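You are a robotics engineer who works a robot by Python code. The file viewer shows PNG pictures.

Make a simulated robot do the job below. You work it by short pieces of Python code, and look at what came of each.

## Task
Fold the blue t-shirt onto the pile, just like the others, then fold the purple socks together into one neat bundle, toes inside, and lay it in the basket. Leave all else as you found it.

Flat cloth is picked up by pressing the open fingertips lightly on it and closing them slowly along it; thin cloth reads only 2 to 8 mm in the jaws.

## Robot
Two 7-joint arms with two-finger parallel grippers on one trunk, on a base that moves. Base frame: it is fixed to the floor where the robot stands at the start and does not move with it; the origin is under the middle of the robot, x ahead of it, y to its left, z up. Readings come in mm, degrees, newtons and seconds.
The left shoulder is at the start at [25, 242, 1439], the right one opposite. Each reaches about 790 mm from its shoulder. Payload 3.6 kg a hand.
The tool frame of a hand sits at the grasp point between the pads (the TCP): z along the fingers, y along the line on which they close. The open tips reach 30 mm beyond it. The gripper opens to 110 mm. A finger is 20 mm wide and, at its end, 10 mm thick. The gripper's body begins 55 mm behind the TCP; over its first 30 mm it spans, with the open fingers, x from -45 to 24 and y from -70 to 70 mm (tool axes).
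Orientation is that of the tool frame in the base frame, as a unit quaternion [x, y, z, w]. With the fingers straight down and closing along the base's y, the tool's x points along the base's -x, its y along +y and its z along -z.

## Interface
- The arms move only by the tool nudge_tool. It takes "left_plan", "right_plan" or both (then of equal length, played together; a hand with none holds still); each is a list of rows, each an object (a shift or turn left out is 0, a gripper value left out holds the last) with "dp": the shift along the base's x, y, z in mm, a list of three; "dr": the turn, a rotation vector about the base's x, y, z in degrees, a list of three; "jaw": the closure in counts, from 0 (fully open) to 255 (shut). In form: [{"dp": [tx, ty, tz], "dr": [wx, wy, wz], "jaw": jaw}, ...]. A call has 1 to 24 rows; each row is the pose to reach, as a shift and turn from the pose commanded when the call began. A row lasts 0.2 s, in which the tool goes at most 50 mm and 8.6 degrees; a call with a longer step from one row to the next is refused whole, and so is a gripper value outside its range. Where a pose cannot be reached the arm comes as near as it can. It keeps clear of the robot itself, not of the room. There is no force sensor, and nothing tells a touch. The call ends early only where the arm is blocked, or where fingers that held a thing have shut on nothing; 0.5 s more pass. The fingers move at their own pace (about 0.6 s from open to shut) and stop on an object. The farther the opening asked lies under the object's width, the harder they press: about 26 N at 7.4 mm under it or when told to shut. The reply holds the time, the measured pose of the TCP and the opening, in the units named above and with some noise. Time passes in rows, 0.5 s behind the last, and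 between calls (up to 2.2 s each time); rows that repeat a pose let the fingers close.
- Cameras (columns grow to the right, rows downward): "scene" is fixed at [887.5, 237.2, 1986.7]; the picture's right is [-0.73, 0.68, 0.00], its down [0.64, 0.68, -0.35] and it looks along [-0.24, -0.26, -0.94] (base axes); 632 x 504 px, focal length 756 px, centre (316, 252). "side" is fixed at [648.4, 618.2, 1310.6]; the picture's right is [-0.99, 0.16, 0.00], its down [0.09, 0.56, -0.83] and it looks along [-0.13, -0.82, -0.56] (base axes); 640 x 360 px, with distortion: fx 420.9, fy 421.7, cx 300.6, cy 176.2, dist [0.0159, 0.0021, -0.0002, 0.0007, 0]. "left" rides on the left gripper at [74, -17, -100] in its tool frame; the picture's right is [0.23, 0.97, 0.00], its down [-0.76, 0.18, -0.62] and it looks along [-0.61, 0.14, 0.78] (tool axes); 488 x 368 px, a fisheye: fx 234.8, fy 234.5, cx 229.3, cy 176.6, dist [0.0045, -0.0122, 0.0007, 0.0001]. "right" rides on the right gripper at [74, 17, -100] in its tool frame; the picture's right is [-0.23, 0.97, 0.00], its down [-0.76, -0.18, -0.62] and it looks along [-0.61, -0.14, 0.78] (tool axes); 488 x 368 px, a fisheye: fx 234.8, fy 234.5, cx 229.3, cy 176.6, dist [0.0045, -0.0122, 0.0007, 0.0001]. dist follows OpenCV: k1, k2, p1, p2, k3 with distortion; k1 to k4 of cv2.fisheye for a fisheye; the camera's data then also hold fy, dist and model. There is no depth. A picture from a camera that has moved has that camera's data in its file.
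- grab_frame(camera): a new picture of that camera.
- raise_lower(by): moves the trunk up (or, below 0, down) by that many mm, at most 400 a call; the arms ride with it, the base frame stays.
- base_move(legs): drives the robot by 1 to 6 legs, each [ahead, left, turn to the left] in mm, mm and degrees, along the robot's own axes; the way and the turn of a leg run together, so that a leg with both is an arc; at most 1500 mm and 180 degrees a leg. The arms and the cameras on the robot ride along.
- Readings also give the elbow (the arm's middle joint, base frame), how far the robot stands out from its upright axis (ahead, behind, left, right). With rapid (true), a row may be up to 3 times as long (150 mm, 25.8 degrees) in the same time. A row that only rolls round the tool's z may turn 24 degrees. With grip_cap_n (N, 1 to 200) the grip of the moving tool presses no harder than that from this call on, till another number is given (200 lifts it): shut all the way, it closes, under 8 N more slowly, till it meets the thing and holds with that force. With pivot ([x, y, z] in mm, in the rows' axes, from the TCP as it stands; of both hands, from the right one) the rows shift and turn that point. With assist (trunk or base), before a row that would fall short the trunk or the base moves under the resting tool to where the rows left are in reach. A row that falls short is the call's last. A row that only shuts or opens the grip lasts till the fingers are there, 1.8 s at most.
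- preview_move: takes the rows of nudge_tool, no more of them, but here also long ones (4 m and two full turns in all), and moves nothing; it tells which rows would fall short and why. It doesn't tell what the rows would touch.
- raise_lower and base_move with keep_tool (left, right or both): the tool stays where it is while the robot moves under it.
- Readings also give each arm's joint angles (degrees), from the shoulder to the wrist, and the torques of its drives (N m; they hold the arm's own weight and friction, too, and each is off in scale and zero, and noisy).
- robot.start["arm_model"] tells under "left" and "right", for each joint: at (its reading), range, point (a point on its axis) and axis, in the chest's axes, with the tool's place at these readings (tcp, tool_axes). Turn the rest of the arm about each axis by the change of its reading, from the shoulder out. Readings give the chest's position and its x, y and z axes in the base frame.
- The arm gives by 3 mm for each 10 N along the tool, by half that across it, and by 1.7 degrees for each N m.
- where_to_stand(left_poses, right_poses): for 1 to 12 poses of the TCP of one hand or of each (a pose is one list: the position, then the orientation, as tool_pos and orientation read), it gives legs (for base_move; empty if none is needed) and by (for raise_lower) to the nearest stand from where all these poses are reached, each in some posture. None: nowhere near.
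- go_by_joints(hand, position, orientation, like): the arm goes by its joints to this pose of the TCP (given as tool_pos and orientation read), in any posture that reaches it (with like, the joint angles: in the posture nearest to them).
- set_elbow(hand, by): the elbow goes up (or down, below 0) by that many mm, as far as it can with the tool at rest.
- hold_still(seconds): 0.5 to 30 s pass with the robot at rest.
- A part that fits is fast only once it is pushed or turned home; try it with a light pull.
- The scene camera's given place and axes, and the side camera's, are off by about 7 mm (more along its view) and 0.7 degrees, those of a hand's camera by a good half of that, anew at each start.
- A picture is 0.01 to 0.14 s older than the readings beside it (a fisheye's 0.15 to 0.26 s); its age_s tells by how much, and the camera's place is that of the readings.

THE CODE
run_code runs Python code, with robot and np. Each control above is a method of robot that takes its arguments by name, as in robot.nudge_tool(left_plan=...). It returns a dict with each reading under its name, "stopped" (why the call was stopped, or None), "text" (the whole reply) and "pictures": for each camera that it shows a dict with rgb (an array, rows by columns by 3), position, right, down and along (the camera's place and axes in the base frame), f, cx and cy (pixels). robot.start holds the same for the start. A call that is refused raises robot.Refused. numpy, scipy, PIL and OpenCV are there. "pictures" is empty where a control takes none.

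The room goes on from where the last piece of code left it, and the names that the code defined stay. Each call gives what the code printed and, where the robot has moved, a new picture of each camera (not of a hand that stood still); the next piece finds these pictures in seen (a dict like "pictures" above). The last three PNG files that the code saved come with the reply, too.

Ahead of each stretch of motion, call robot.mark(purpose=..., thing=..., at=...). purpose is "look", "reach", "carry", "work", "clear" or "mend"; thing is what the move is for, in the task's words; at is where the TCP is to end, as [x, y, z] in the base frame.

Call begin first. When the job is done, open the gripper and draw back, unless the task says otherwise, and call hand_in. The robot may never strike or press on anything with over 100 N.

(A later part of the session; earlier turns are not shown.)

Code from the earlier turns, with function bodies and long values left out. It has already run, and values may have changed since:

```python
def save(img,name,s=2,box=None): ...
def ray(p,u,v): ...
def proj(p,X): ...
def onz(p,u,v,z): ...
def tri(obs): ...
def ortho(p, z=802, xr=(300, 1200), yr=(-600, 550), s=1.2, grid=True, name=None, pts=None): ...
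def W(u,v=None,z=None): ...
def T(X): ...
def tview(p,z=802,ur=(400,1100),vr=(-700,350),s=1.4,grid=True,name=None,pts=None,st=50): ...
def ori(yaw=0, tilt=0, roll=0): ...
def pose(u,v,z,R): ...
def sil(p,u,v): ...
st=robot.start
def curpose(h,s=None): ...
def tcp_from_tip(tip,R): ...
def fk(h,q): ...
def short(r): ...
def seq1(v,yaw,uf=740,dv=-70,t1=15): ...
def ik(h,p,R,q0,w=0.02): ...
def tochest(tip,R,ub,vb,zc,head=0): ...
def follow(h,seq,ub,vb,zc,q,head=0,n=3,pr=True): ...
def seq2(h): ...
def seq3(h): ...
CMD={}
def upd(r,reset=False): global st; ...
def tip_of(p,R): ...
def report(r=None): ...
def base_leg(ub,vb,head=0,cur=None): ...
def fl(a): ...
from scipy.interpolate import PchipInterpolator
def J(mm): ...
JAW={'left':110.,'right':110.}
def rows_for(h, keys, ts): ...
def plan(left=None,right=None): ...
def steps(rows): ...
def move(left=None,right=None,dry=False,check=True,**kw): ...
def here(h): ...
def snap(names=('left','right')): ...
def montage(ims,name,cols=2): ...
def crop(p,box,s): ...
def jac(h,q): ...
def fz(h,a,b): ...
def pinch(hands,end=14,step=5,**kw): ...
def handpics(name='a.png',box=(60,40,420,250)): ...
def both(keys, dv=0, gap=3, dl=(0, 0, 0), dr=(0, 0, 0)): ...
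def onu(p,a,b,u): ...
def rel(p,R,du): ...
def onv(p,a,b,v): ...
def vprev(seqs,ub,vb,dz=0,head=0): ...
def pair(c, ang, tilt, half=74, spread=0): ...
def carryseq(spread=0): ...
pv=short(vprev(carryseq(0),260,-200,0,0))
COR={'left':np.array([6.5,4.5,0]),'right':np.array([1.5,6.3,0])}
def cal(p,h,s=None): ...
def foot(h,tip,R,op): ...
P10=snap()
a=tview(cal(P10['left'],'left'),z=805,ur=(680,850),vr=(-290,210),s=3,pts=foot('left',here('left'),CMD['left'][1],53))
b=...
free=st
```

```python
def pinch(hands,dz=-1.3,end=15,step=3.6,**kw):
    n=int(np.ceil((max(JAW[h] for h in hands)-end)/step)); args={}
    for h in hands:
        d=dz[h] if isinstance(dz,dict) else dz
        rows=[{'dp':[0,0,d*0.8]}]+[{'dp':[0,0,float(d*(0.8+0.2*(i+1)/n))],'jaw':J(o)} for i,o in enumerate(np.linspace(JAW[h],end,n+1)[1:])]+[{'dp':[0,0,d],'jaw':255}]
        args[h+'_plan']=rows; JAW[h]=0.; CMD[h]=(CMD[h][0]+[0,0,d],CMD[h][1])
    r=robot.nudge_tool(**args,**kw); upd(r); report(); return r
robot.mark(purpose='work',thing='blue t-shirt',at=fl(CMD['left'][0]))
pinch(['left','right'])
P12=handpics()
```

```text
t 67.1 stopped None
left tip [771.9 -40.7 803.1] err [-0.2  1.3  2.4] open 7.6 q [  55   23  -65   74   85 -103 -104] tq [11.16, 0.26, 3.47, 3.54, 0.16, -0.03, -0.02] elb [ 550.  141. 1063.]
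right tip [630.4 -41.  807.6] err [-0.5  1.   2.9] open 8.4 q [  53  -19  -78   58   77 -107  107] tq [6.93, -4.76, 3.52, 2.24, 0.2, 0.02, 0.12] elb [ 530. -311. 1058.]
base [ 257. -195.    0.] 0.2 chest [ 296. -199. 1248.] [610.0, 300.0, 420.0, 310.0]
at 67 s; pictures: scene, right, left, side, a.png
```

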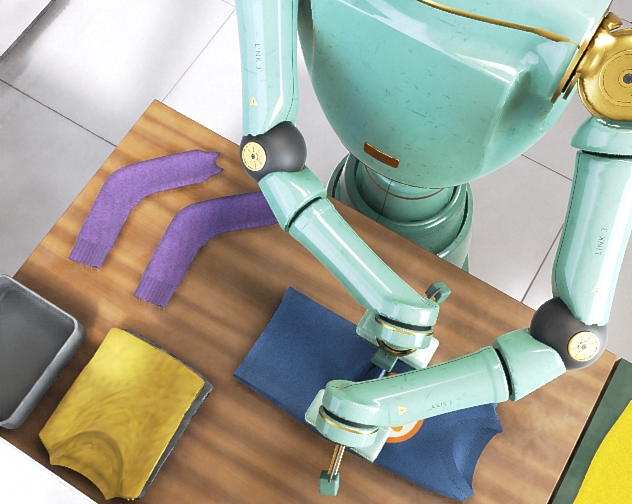

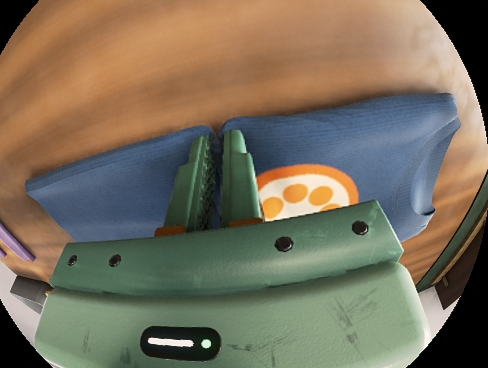

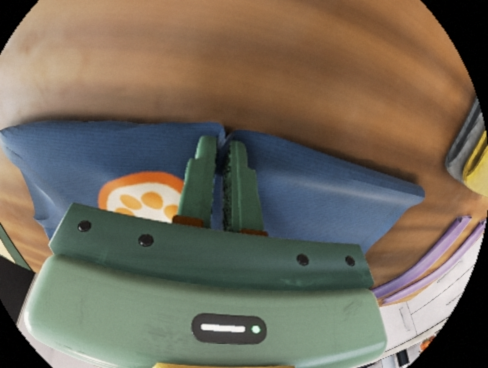

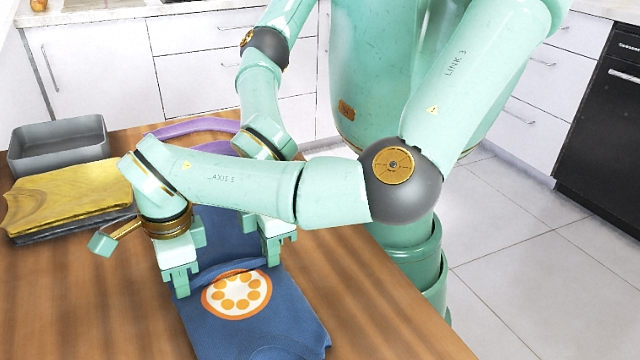

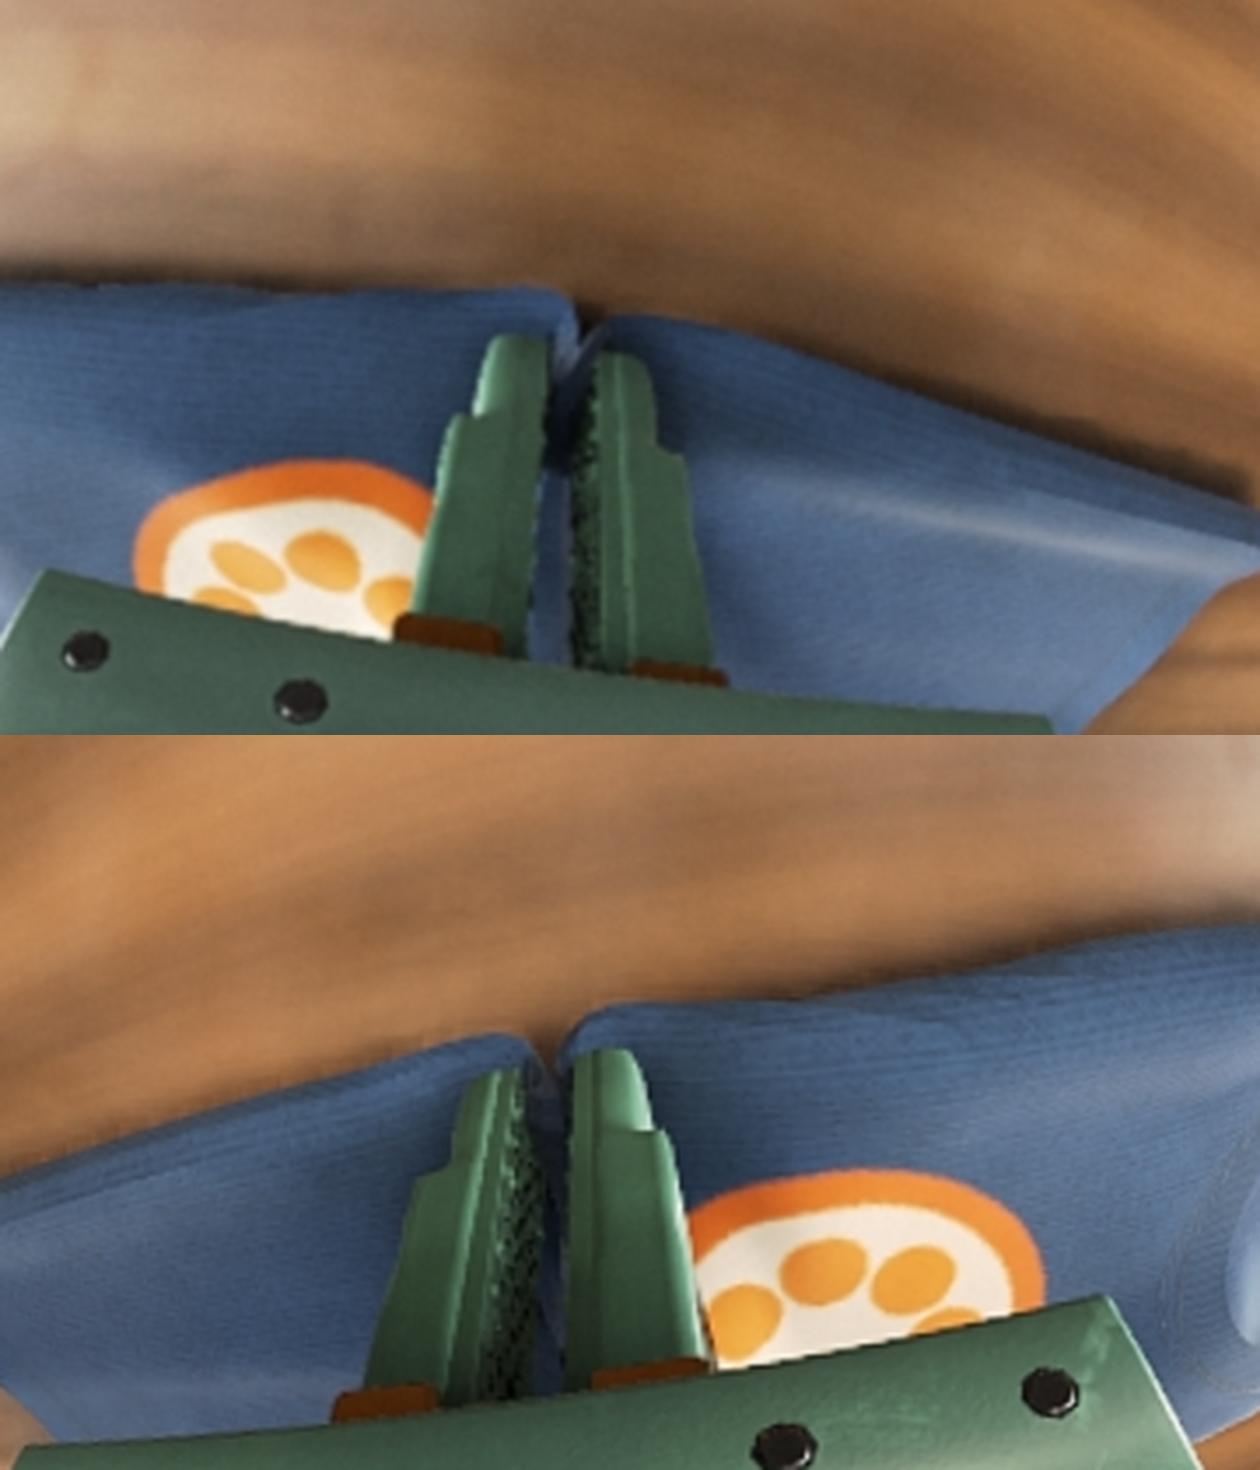

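```python
def pk(keys,half=70):
    Lk=[];Rk=[]
    for k in keys:
        (lp,lR),(rp,rR)=pair(k[1],k[2],k[3],half=half)
        Lk.append((k[0],lp+[0,0,-2.3],lR)+tuple(k[4:])); Rk.append((k[0],rp+[0,0,2.3],rR)+tuple(k[4:]))
    return dict(left=Lk,right=Rk)
robot.mark(purpose='carry',thing='blue t-shirt',at=fl(W(780,-50,1090)))
move(**pk([(4,(701.5,-42,845),-90,0),(12,(705,-44,975),-90,0),(19,(712,-52,1060),-86,4)]))
P13=snap(('left','right','side','scene'))
montage([crop(P13['left'],(40,0,440,250),3),crop(P13['right'],(40,0,440,250),3)],'a.png',1)
save(P13['side']['rgb'],'b.png',4,(60,40,400,340))
```

```text
t 71.9 stopped None
left tip [ 781.1  -47.  1057. ] err [-0.6  0.1 -0.7] open 7.0 q [  84   31  -67   89  128 -129  -74] tq [14.94, 0.19, 6.28, 2.29, 0.01, -0.12, 0.03] elb [ 595.  178. 1202.]
right tip [ 641.3  -56.7 1062. ] err [-0.7  0.  -0.3] open 8.1 q [  92  -16  -79   74  131 -132  133] tq [11.18, -0.65, 7.27, 0.22, 0.16, 0.01, 0.12] elb [ 607. -326. 1232.]
base [ 257. -195.    0.] 0.2 chest [ 297. -198. 1248.] [620.0, 300.0, 450.0, 310.0]
at 72 s; pictures: scene, right, left, side, a.png, b.png
```

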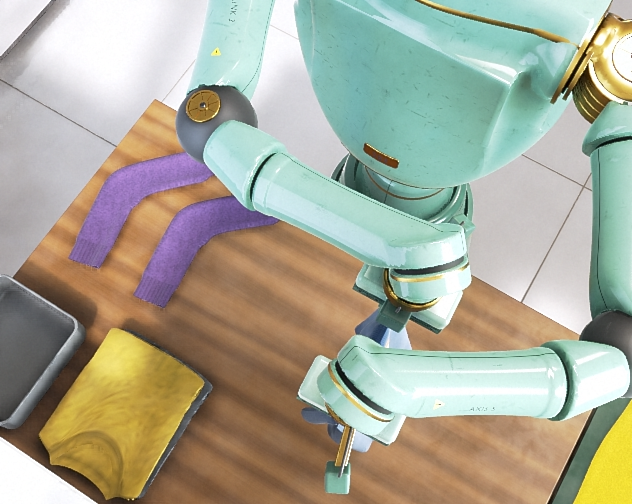

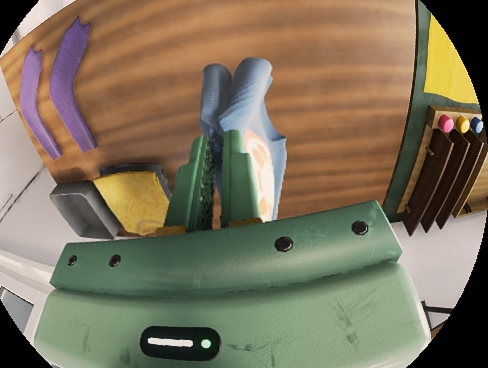

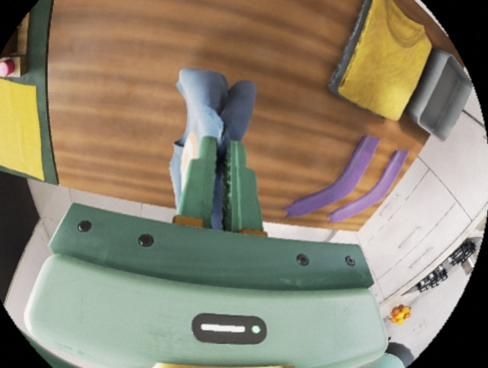

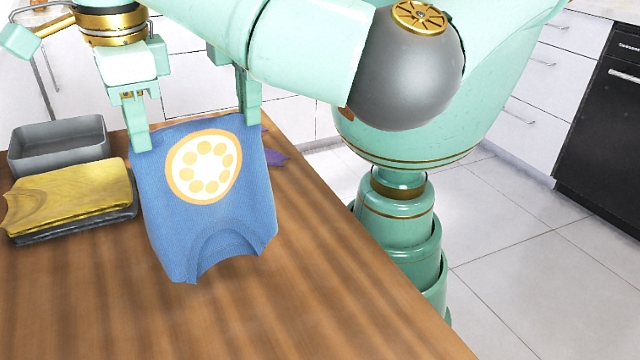

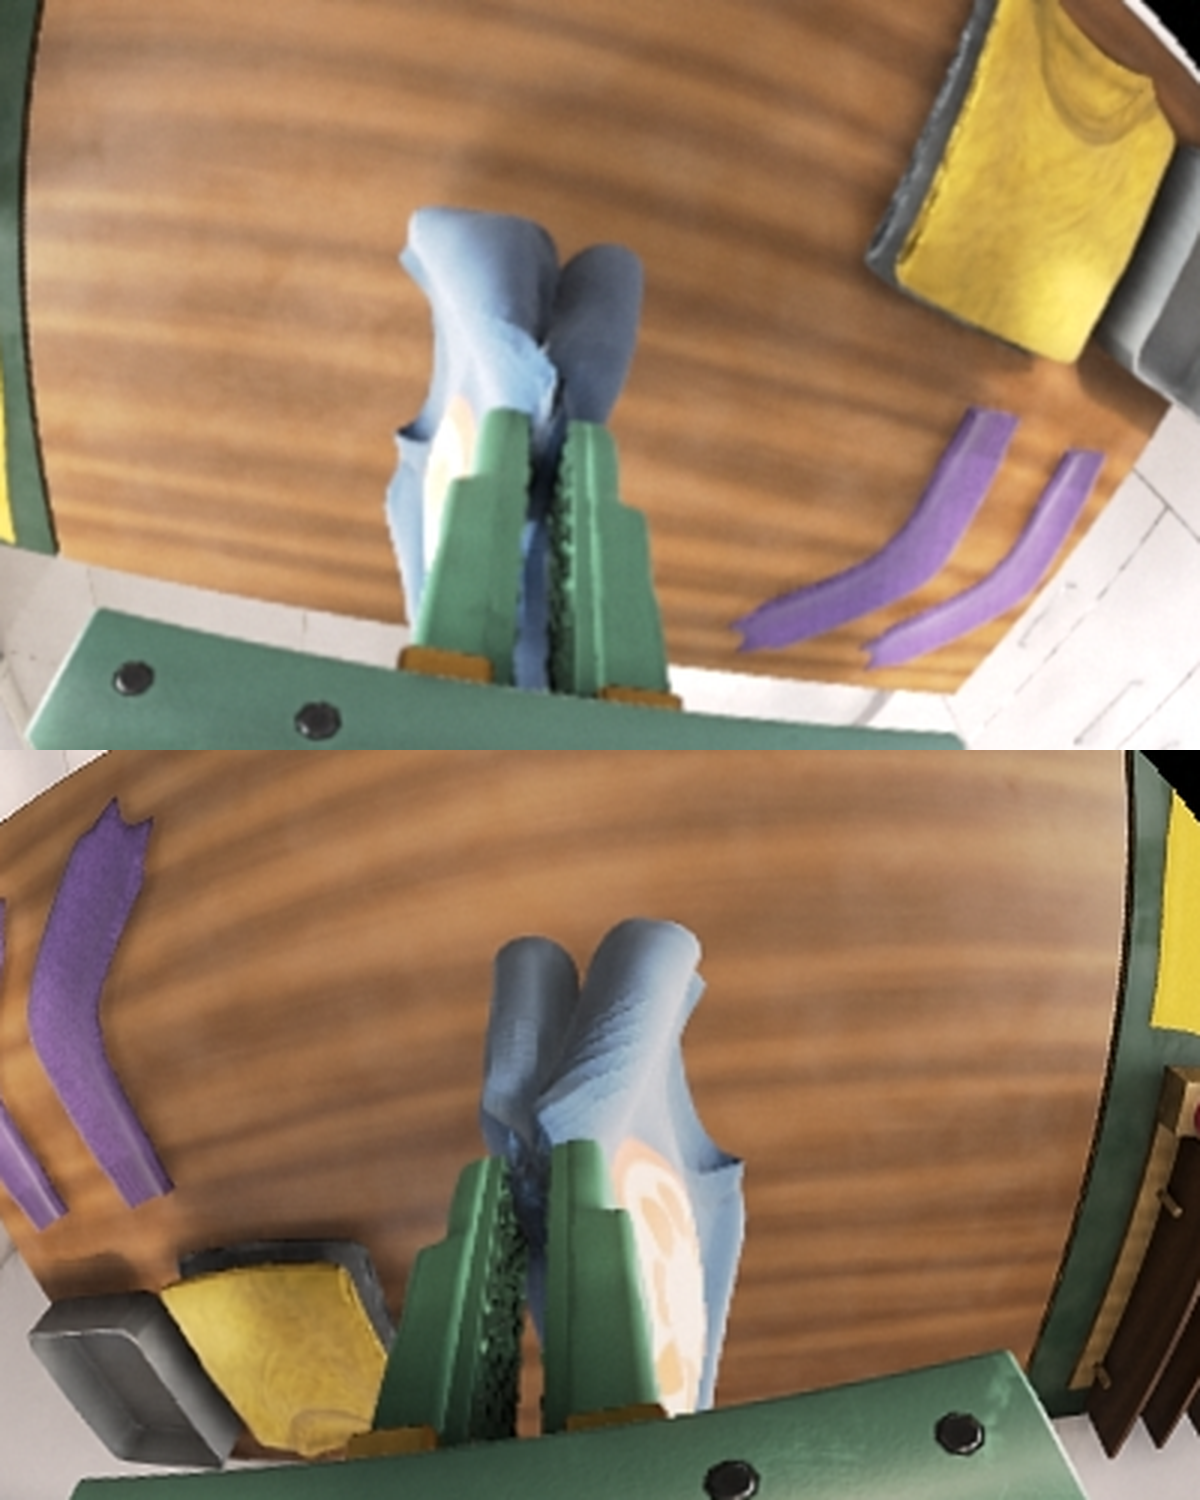

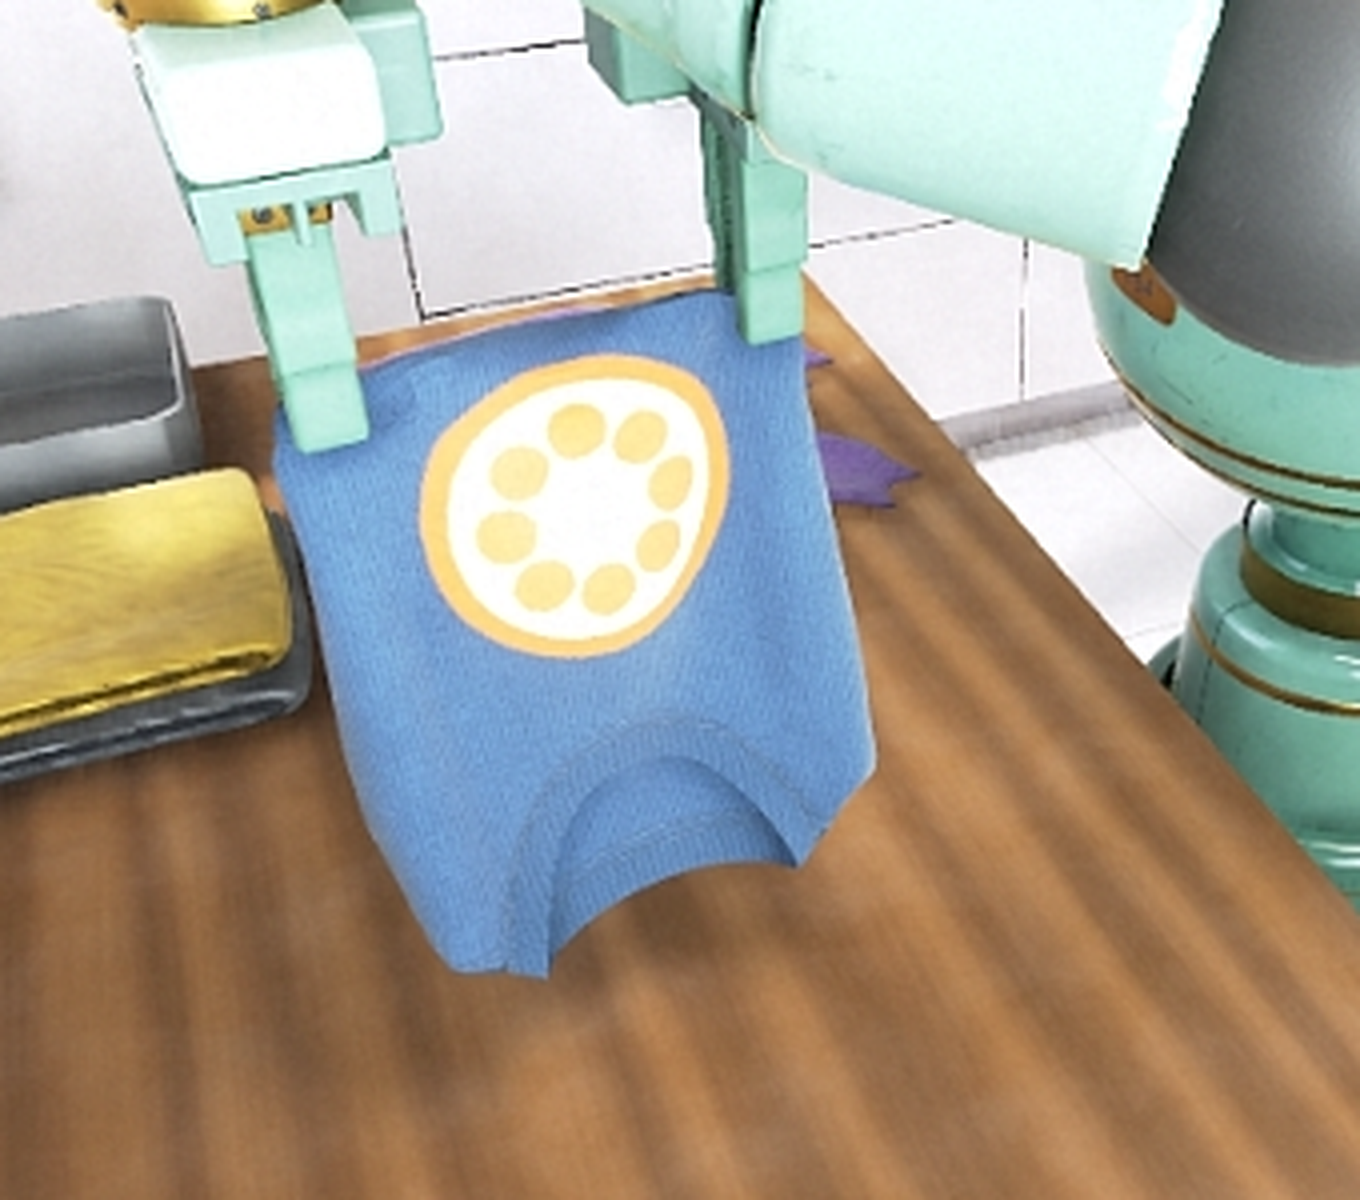

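```python
for h in ('left','right'):
    pass
a=tview(cal(P13['left'],'left'),z=855,ur=(600,850),vr=(-150,50),s=3);b=tview(cal(P13['right'],'right'),z=855,ur=(600,850),vr=(-150,50),s=3)
montage([a,b],'c.png')
robot.mark(purpose='carry',thing='blue t-shirt',at=fl(W(915,-270,1095)))
k=pk([(12,(810,-200,1088),-43,30),(24,(940,-340,1075),0,60)])
r=move(**k)
if r:
    P14=snap(('left','right','side','scene'))
    montage([crop(P14['left'],(0,0,488,260),2.8),crop(P14['right'],(0,0,488,260),2.8)],'a.png',1)
    save(P14['side']['rgb'],'b.png',5,(0,0,260,260))
```

```text
t 77.9 stopped None
left tip [ 939.9 -270.  1072.2] err [-0.1  0.1 -0.5] open 6.7 q [ 75  -6 -70  65  33 -89   4] tq [15.99, -2.62, 4.79, 3.81, -0.72, -0.28, -0.05] elb [ 606.  -20. 1147.]
right tip [ 939.9 -409.6 1077.2] err [-0.1  0.4 -0.1] open 7.3 q [ 77  41 -75  98  44 -73  -4] tq [14.2, 1.2, 8.04, 0.56, -0.53, 0.01, 0.08] elb [ 556. -626. 1173.]
base [ 257. -195.    0.] 0.2 chest [ 297. -199. 1248.] [690.0, 300.0, 300.0, 500.0]
at 78 s; pictures: scene, right, left, side, c.png, a.png, b.png
```

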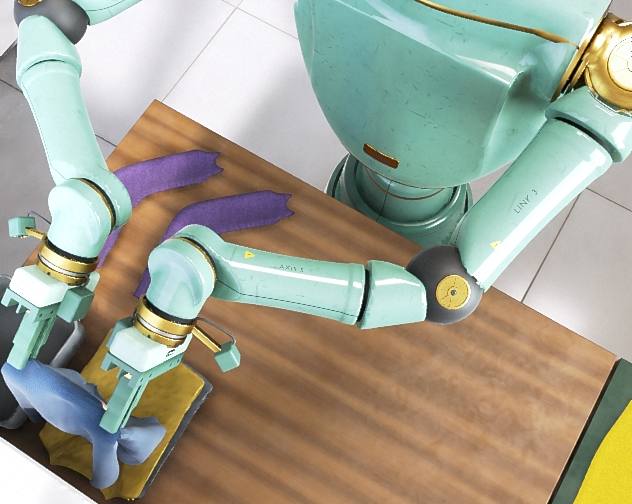

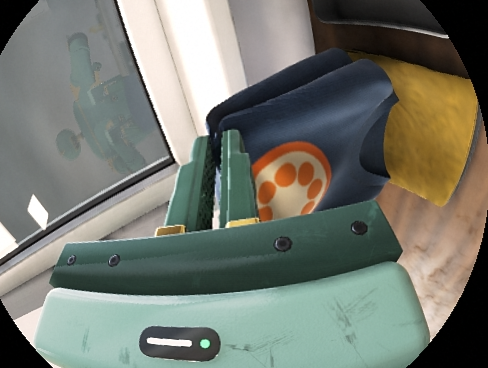

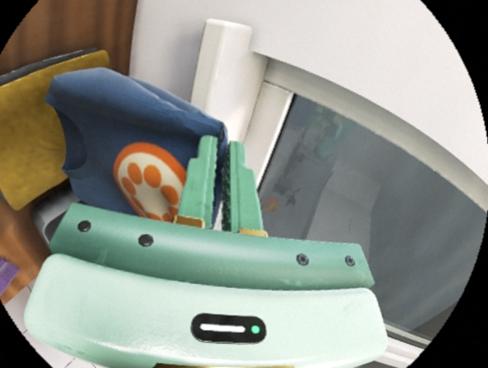

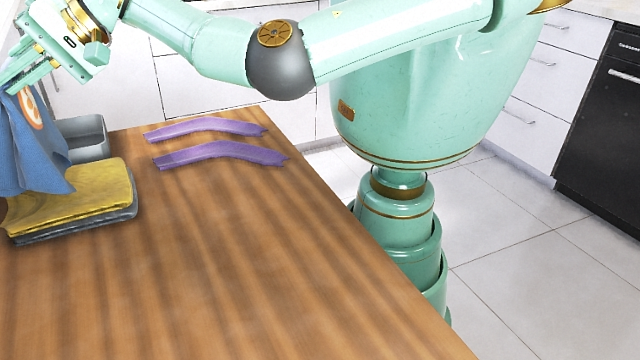

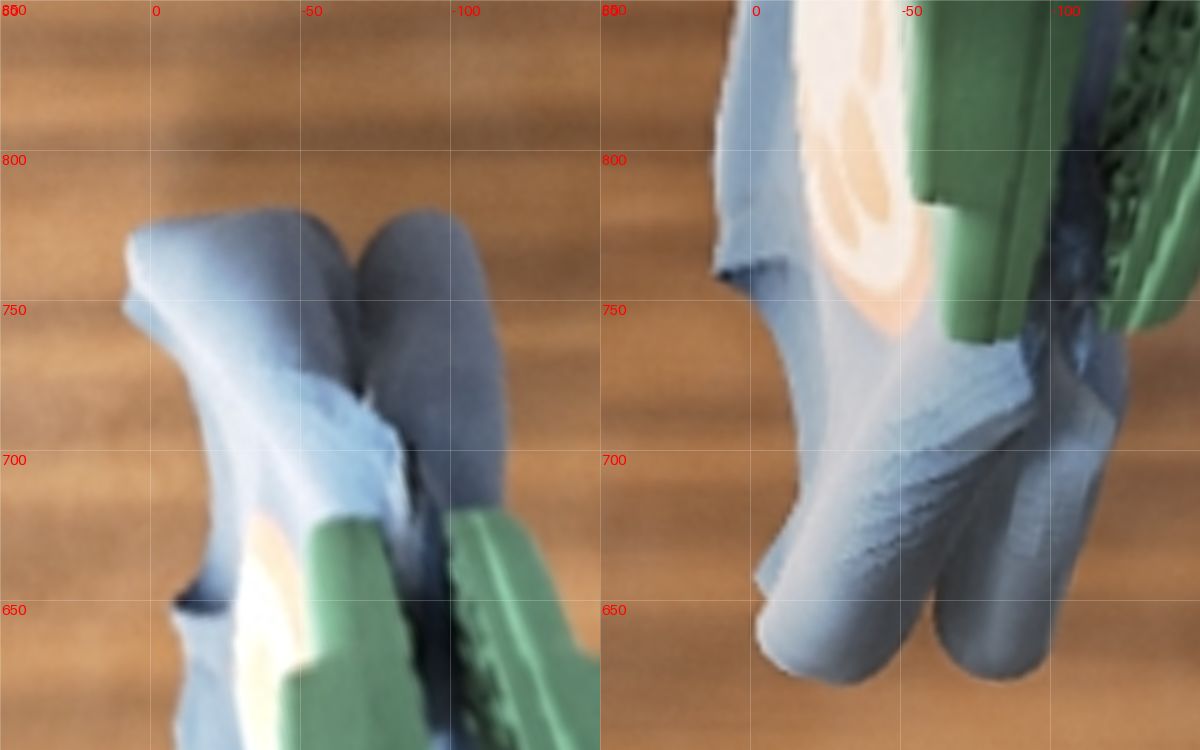

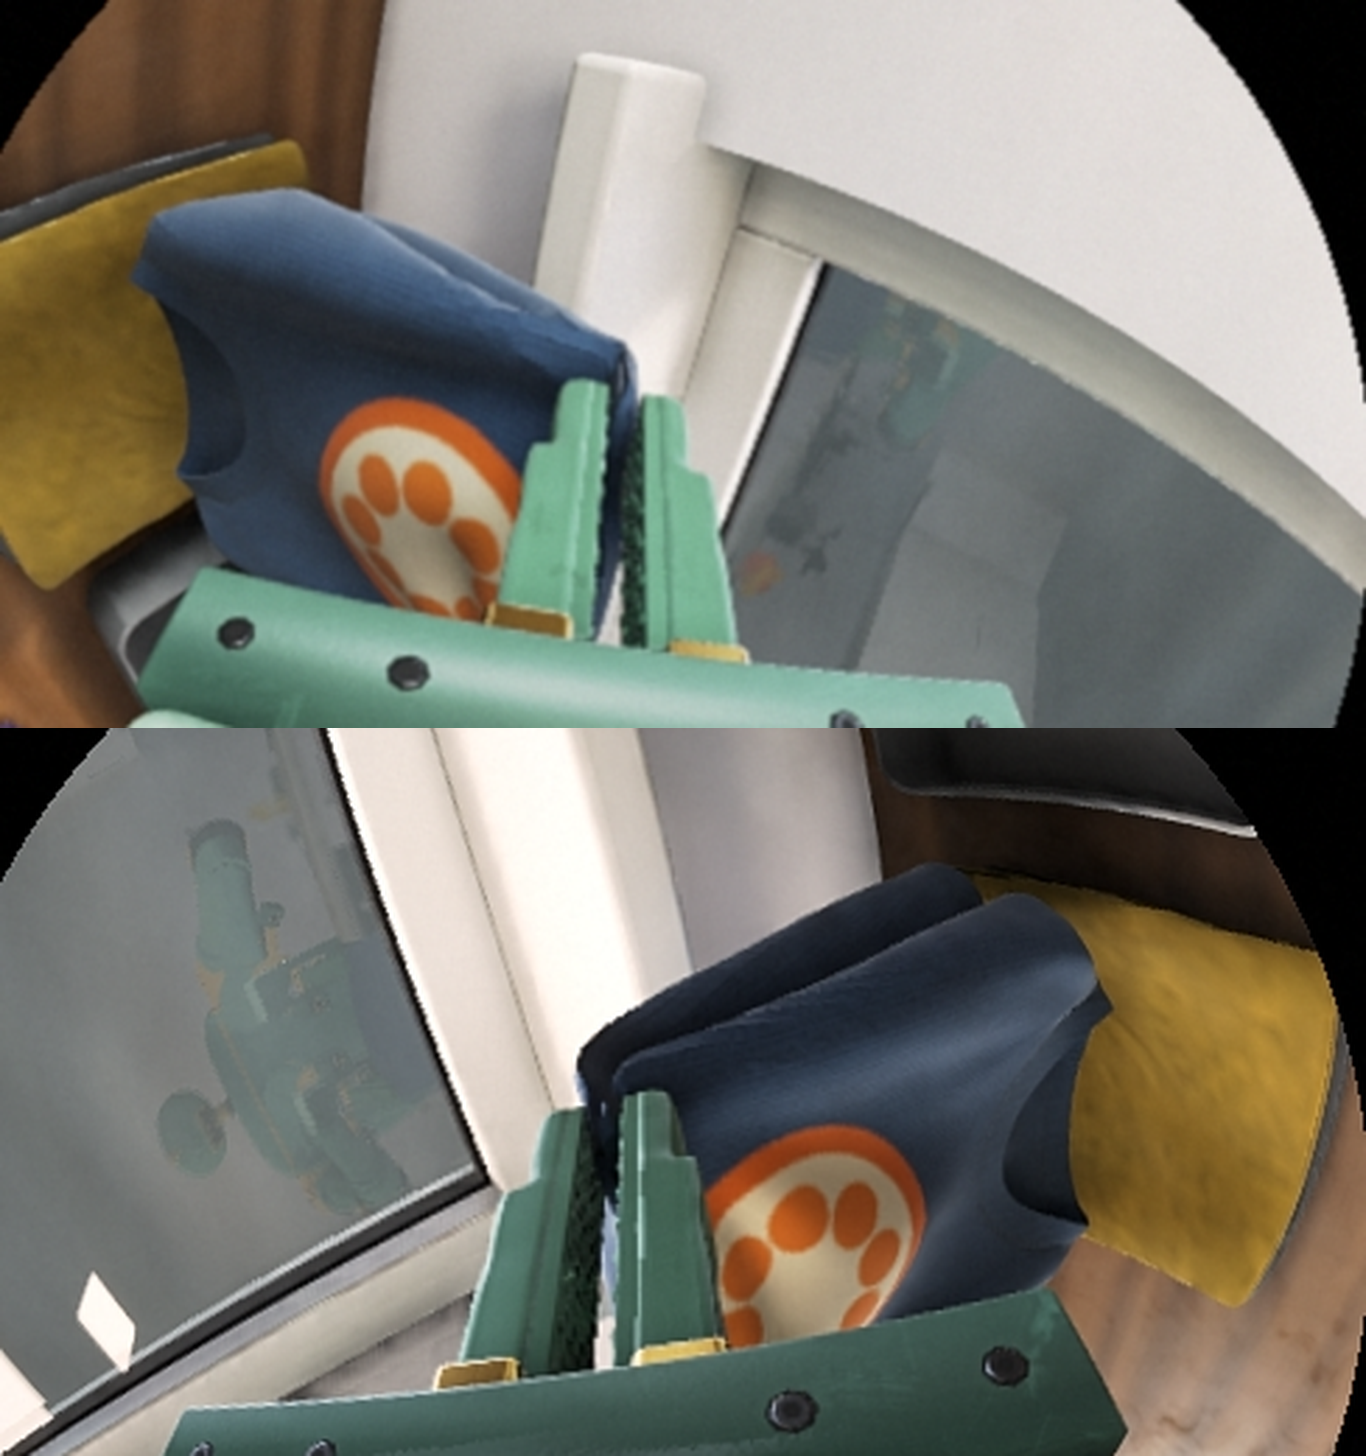

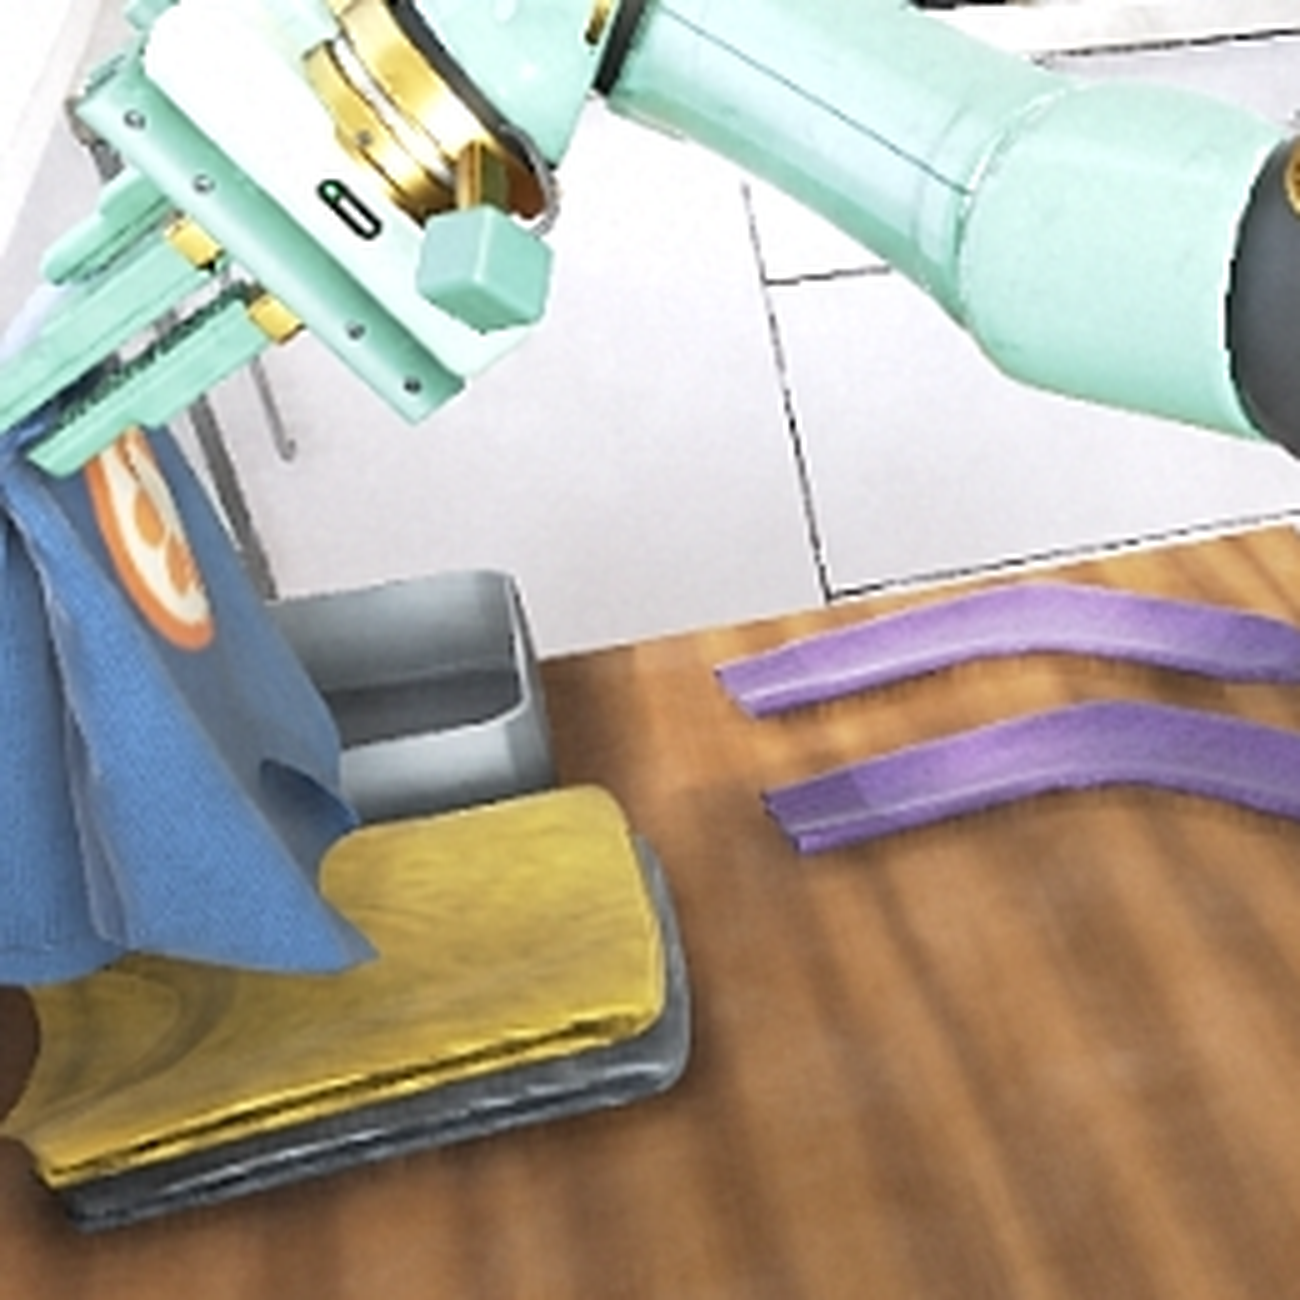

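```python
for q in [(375,957),(125,945),(105,965),(10,500)]: print(q,onv(P14['side'],q[0]/5,q[1]/5,-270))
def sq(ks,half=70):
    ps=[pair(*k,half=half) for k in ks]; return {'left':[p[0] for p in ps],'right':[p[1] for p in ps]}
def pv(ks): 
    x,y,hd=st['robot x, y, heading']; b=T([x,y,0]); return short(vprev(sq(ks),b[0],b[1],0,hd-15.3))
for uc,v0,t0,t1 in [(660,50,45,20),(660,30,40,15),(680,30,45,15),(640,40,45,25),(700,50,45,15)]:
    print(uc,v0,t0,t1,pv([((800,-150,1075),-45,50),((uc,v0,1040),-90,t0),((uc,v0-100,905),-90,(t0+t1)/2),((uc,v0-230,815),-90,t1),((uc,v0-260,880),-90,t1)]))
```

```text
(375, 957) [ 898. -270.  880.]
(125, 945) [ 965. -270.  905.]
(105, 965) [ 973. -270.  899.]
(10, 500) [ 945. -270. 1057.]
660 50 45 20 right hand would fall short: row 2, 3, 4 (row 2: joint 2, 6 at its end; short by 228.0 mm and 35.0 degrees; another posture of the arm reaches the last pose)
660 30 40 15 right hand would fall short: row 2, 3 (row 2: joint 2, 6 at its end; short by 204.0 mm and 34.0 degrees; another posture of the arm reaches the last pose)
680 30 45 15 right hand would fall short: row 2, 3, 4 (row 2: joint 2, 6 at its end; short by 202.0 mm and 34.0 degrees; another posture of the arm reaches the last pose)
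640 40 45 25 right hand would fall short: row 2, 3, 4 (row 2: joint 2 at its end; short by 228.0 mm and 35.0 degrees; another posture of the arm reaches the last pose)
700 50 45 15 right hand would fall short: row 2, 3, 4 (row 2: joint 2, 6 at its end; short by 214.0 mm and 35.0 degrees; another posture of the arm reaches the last pose)
at 78 s; pictures: scene, side
```

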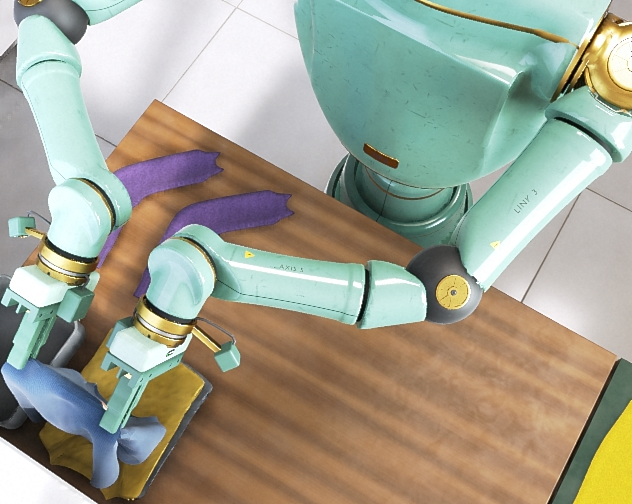

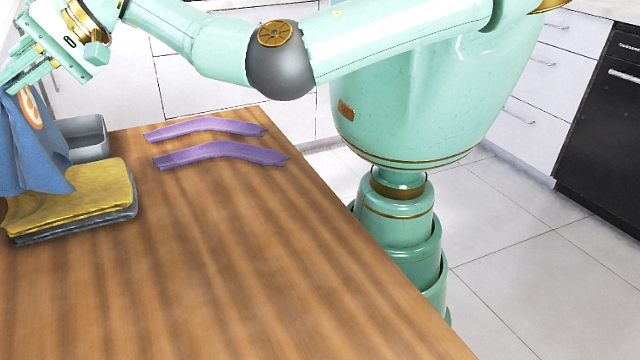

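```python
for uc,v0,t0,t1 in [(660,50,-30,-20),(660,30,-25,-15),(680,30,-25,-15),(640,40,-25,-25),(700,30,-25,-15),(700,0,-20,-10),(680,0,-15,-15)]:
    print(uc,v0,t0,t1,pv([((800,-150,1075),-45,25),((uc,v0,1040),-90,t0),((uc,v0-100,905),-90,(t0+t1)/2),((uc,v0-230,815),-90,t1),((uc,v0-260,880),-90,t1),((uc,v0-260,900),0,0),((uc,v0-230,880),90,0),((uc,v0-230,805),90,0),((uc,v0-230,1060),90,0),((850,-300,1080),45,30),((990,-340,1060),0,60)]))
```

```text
660 50 -30 -20 every row is in reach
660 30 -25 -15 every row is in reach
680 30 -25 -15 every row is in reach
640 40 -25 -25 every row is in reach
700 30 -25 -15 every row is in reach
700 0 -20 -10 every row is in reach
680 0 -15 -15 every row is in reach
at 78 s; pictures: scene, side
```

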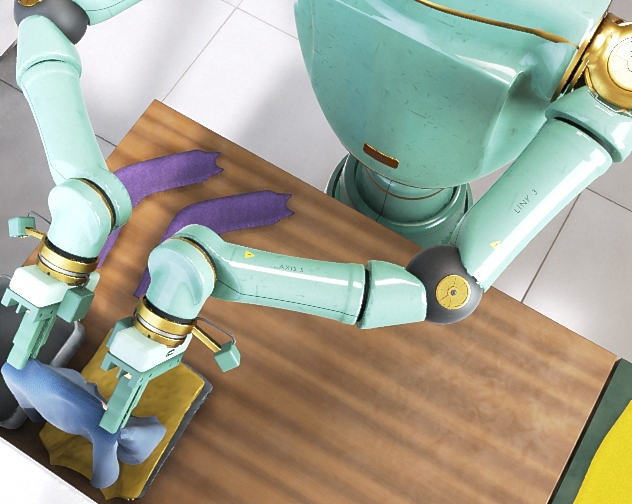

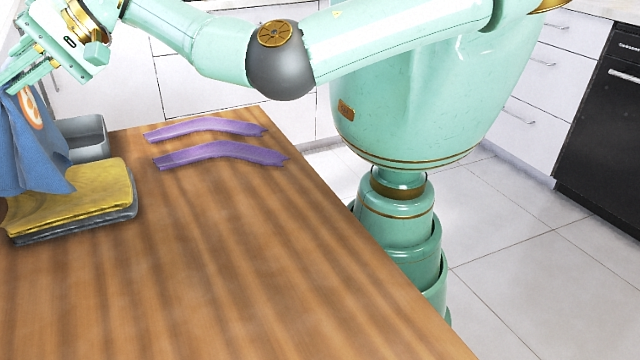

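```python
PS=dict(c=np.array([940,-340,1075.]),ang=0.,tilt=60.,half=70.)
def pmove(keys,dry=False,op=None,dzh=2.3,**kw):
    # keys: (t,(u,v,z),ang,tilt); both hands move as one rigid pair
    tt=[0]+[k[0] for k in keys]; Y=np.array([list(PS['c'])+[PS['ang'],PS['tilt']]]+[list(k[1])+[k[2],k[3]] for k in keys],float)
    f=PchipInterpolator([-1]+tt+[tt[-1]+1],np.r_[Y[:1],Y,Y[-1:]]); Lk=[];Rk=[]
    for t in range(1,tt[-1]+1):
        y=f(t); (lp,lR),(rp,rR)=pair(y[:3],y[3],y[4],half=PS['half']); o=None if op is None else float(np.interp(t,*op))
        Lk.append((t,lp+[0,0,-dzh],lR,o)); Rk.append((t,rp+[0,0,dzh],rR,o))
    r=move(left=Lk,right=Rk,dry=dry,**kw)
    if r: PS.update(c=Y[-1,:3],ang=Y[-1,3],tilt=Y[-1,4])
    return r
robot.mark(purpose='mend',thing='blue t-shirt',at=fl(W(750,20,1060)))
r=pmove([(12,(800,-165,1072),-45,18),(24,(680,35,1032),-90,-25)])
if r:
    P15=snap(('left','right','side','scene'))
    montage([crop(P15['left'],(0,0,488,260),2.8),crop(P15['right'],(0,0,488,260),2.8)],'a.png',1)
```

```text
t 84.1 stopped None
left tip [ 749.4   34.8 1029.2] err [-0.6 -0.2 -0.5] open 6.2 q [  95   33  -93   96  132 -140  -64] tq [14.26, -0.06, 6.29, 0.93, -0.18, -0.48, -0.02] elb [ 594.  187. 1246.]
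right tip [ 609.4   35.4 1033.8] err [-0.5  0.5 -0.5] open 6.7 q [ 81 -13 -79  84 100 -93 122] tq [10.25, -1.97, 8.05, 1.65, 0.17, 0.44, 0.21] elb [ 604. -342. 1181.]
base [ 257. -195.    0.] 0.2 chest [ 296. -198. 1250.] [590.0, 300.0, 450.0, 310.0]
at 84 s; pictures: scene, right, left, side, a.png
```

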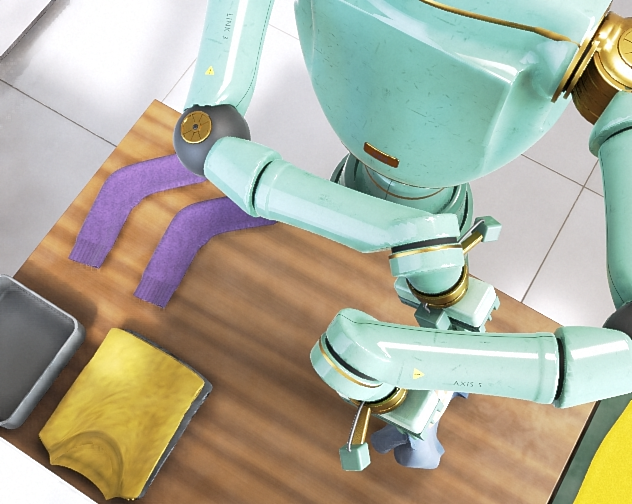

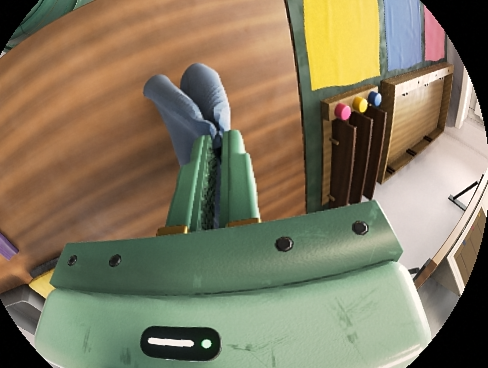

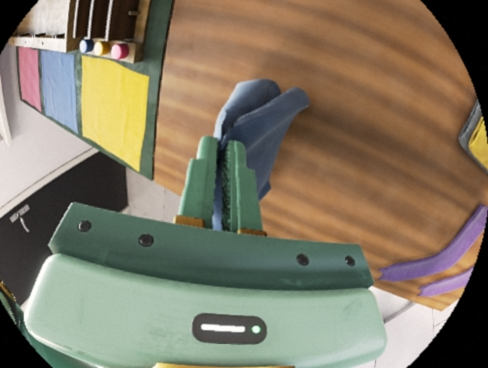

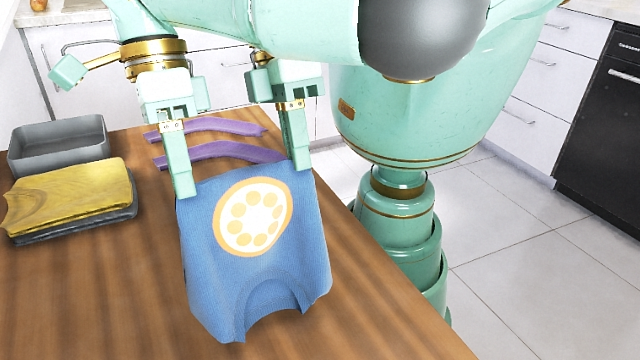

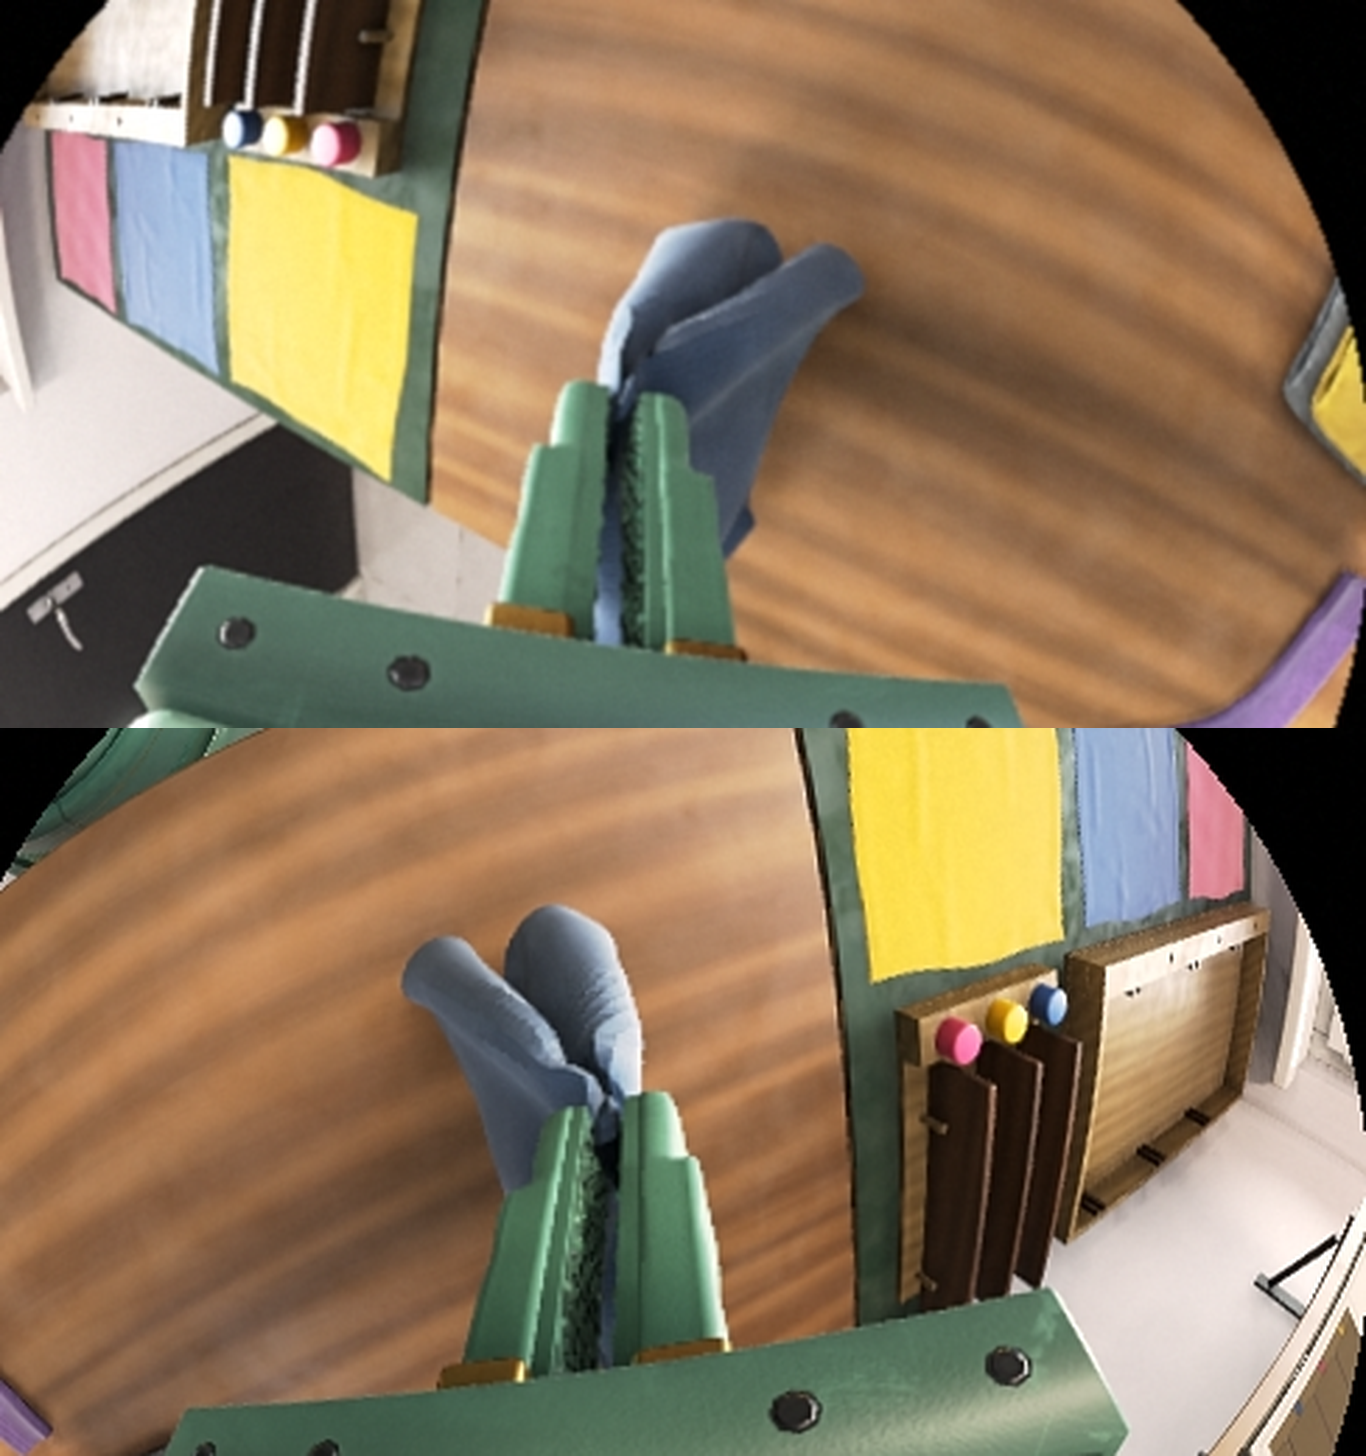

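```python
robot.mark(purpose='mend',thing='blue t-shirt',at=fl(W(750,-185,850)))
r=pmove([(4,(680,5,1006),-90,-25),(9,(680,-58,966),-90,-25),(14,(680,-122,900),-90,-25),(20,(680,-172,826),-90,-25)])
if r:
    P16=snap(('left','right','side','scene'))
    montage([crop(P16['left'],(0,0,488,260),2.8),crop(P16['right'],(0,0,488,260),2.8)],'a.png',1)
    a=tview(cal(P16['left'],'left'),z=805,ur=(650,830),vr=(-250,150),s=3.5);b=tview(cal(P16['right'],'right'),z=808,ur=(540,720),vr=(-250,150),s=3.5)
    montage([a,b],'b.png',1)
```

```text
t 88.8 stopped None
left tip [ 749.3 -171.7  823.7] err [-0.6  0.3  0. ] open 6.2 q [  70  -10  -93   45   97 -118  -80] tq [14.87, -2.68, 3.49, 2.41, -0.22, -0.39, 0.02] elb [ 586.  -43. 1114.]
right tip [ 609.3 -171.9  828.2] err [-0.7  0.1 -0.1] open 6.7 q [ 55  25 -86 106  76 -74 100] tq [10.07, 0.21, 6.38, 3.93, 0.21, 0.35, 0.15] elb [ 541. -545. 1058.]
base [ 257. -195.    0.] 0.2 chest [ 296. -199. 1249.] [590.0, 300.0, 300.0, 400.0]
at 89 s; pictures: scene, right, left, side, a.png, b.png
```

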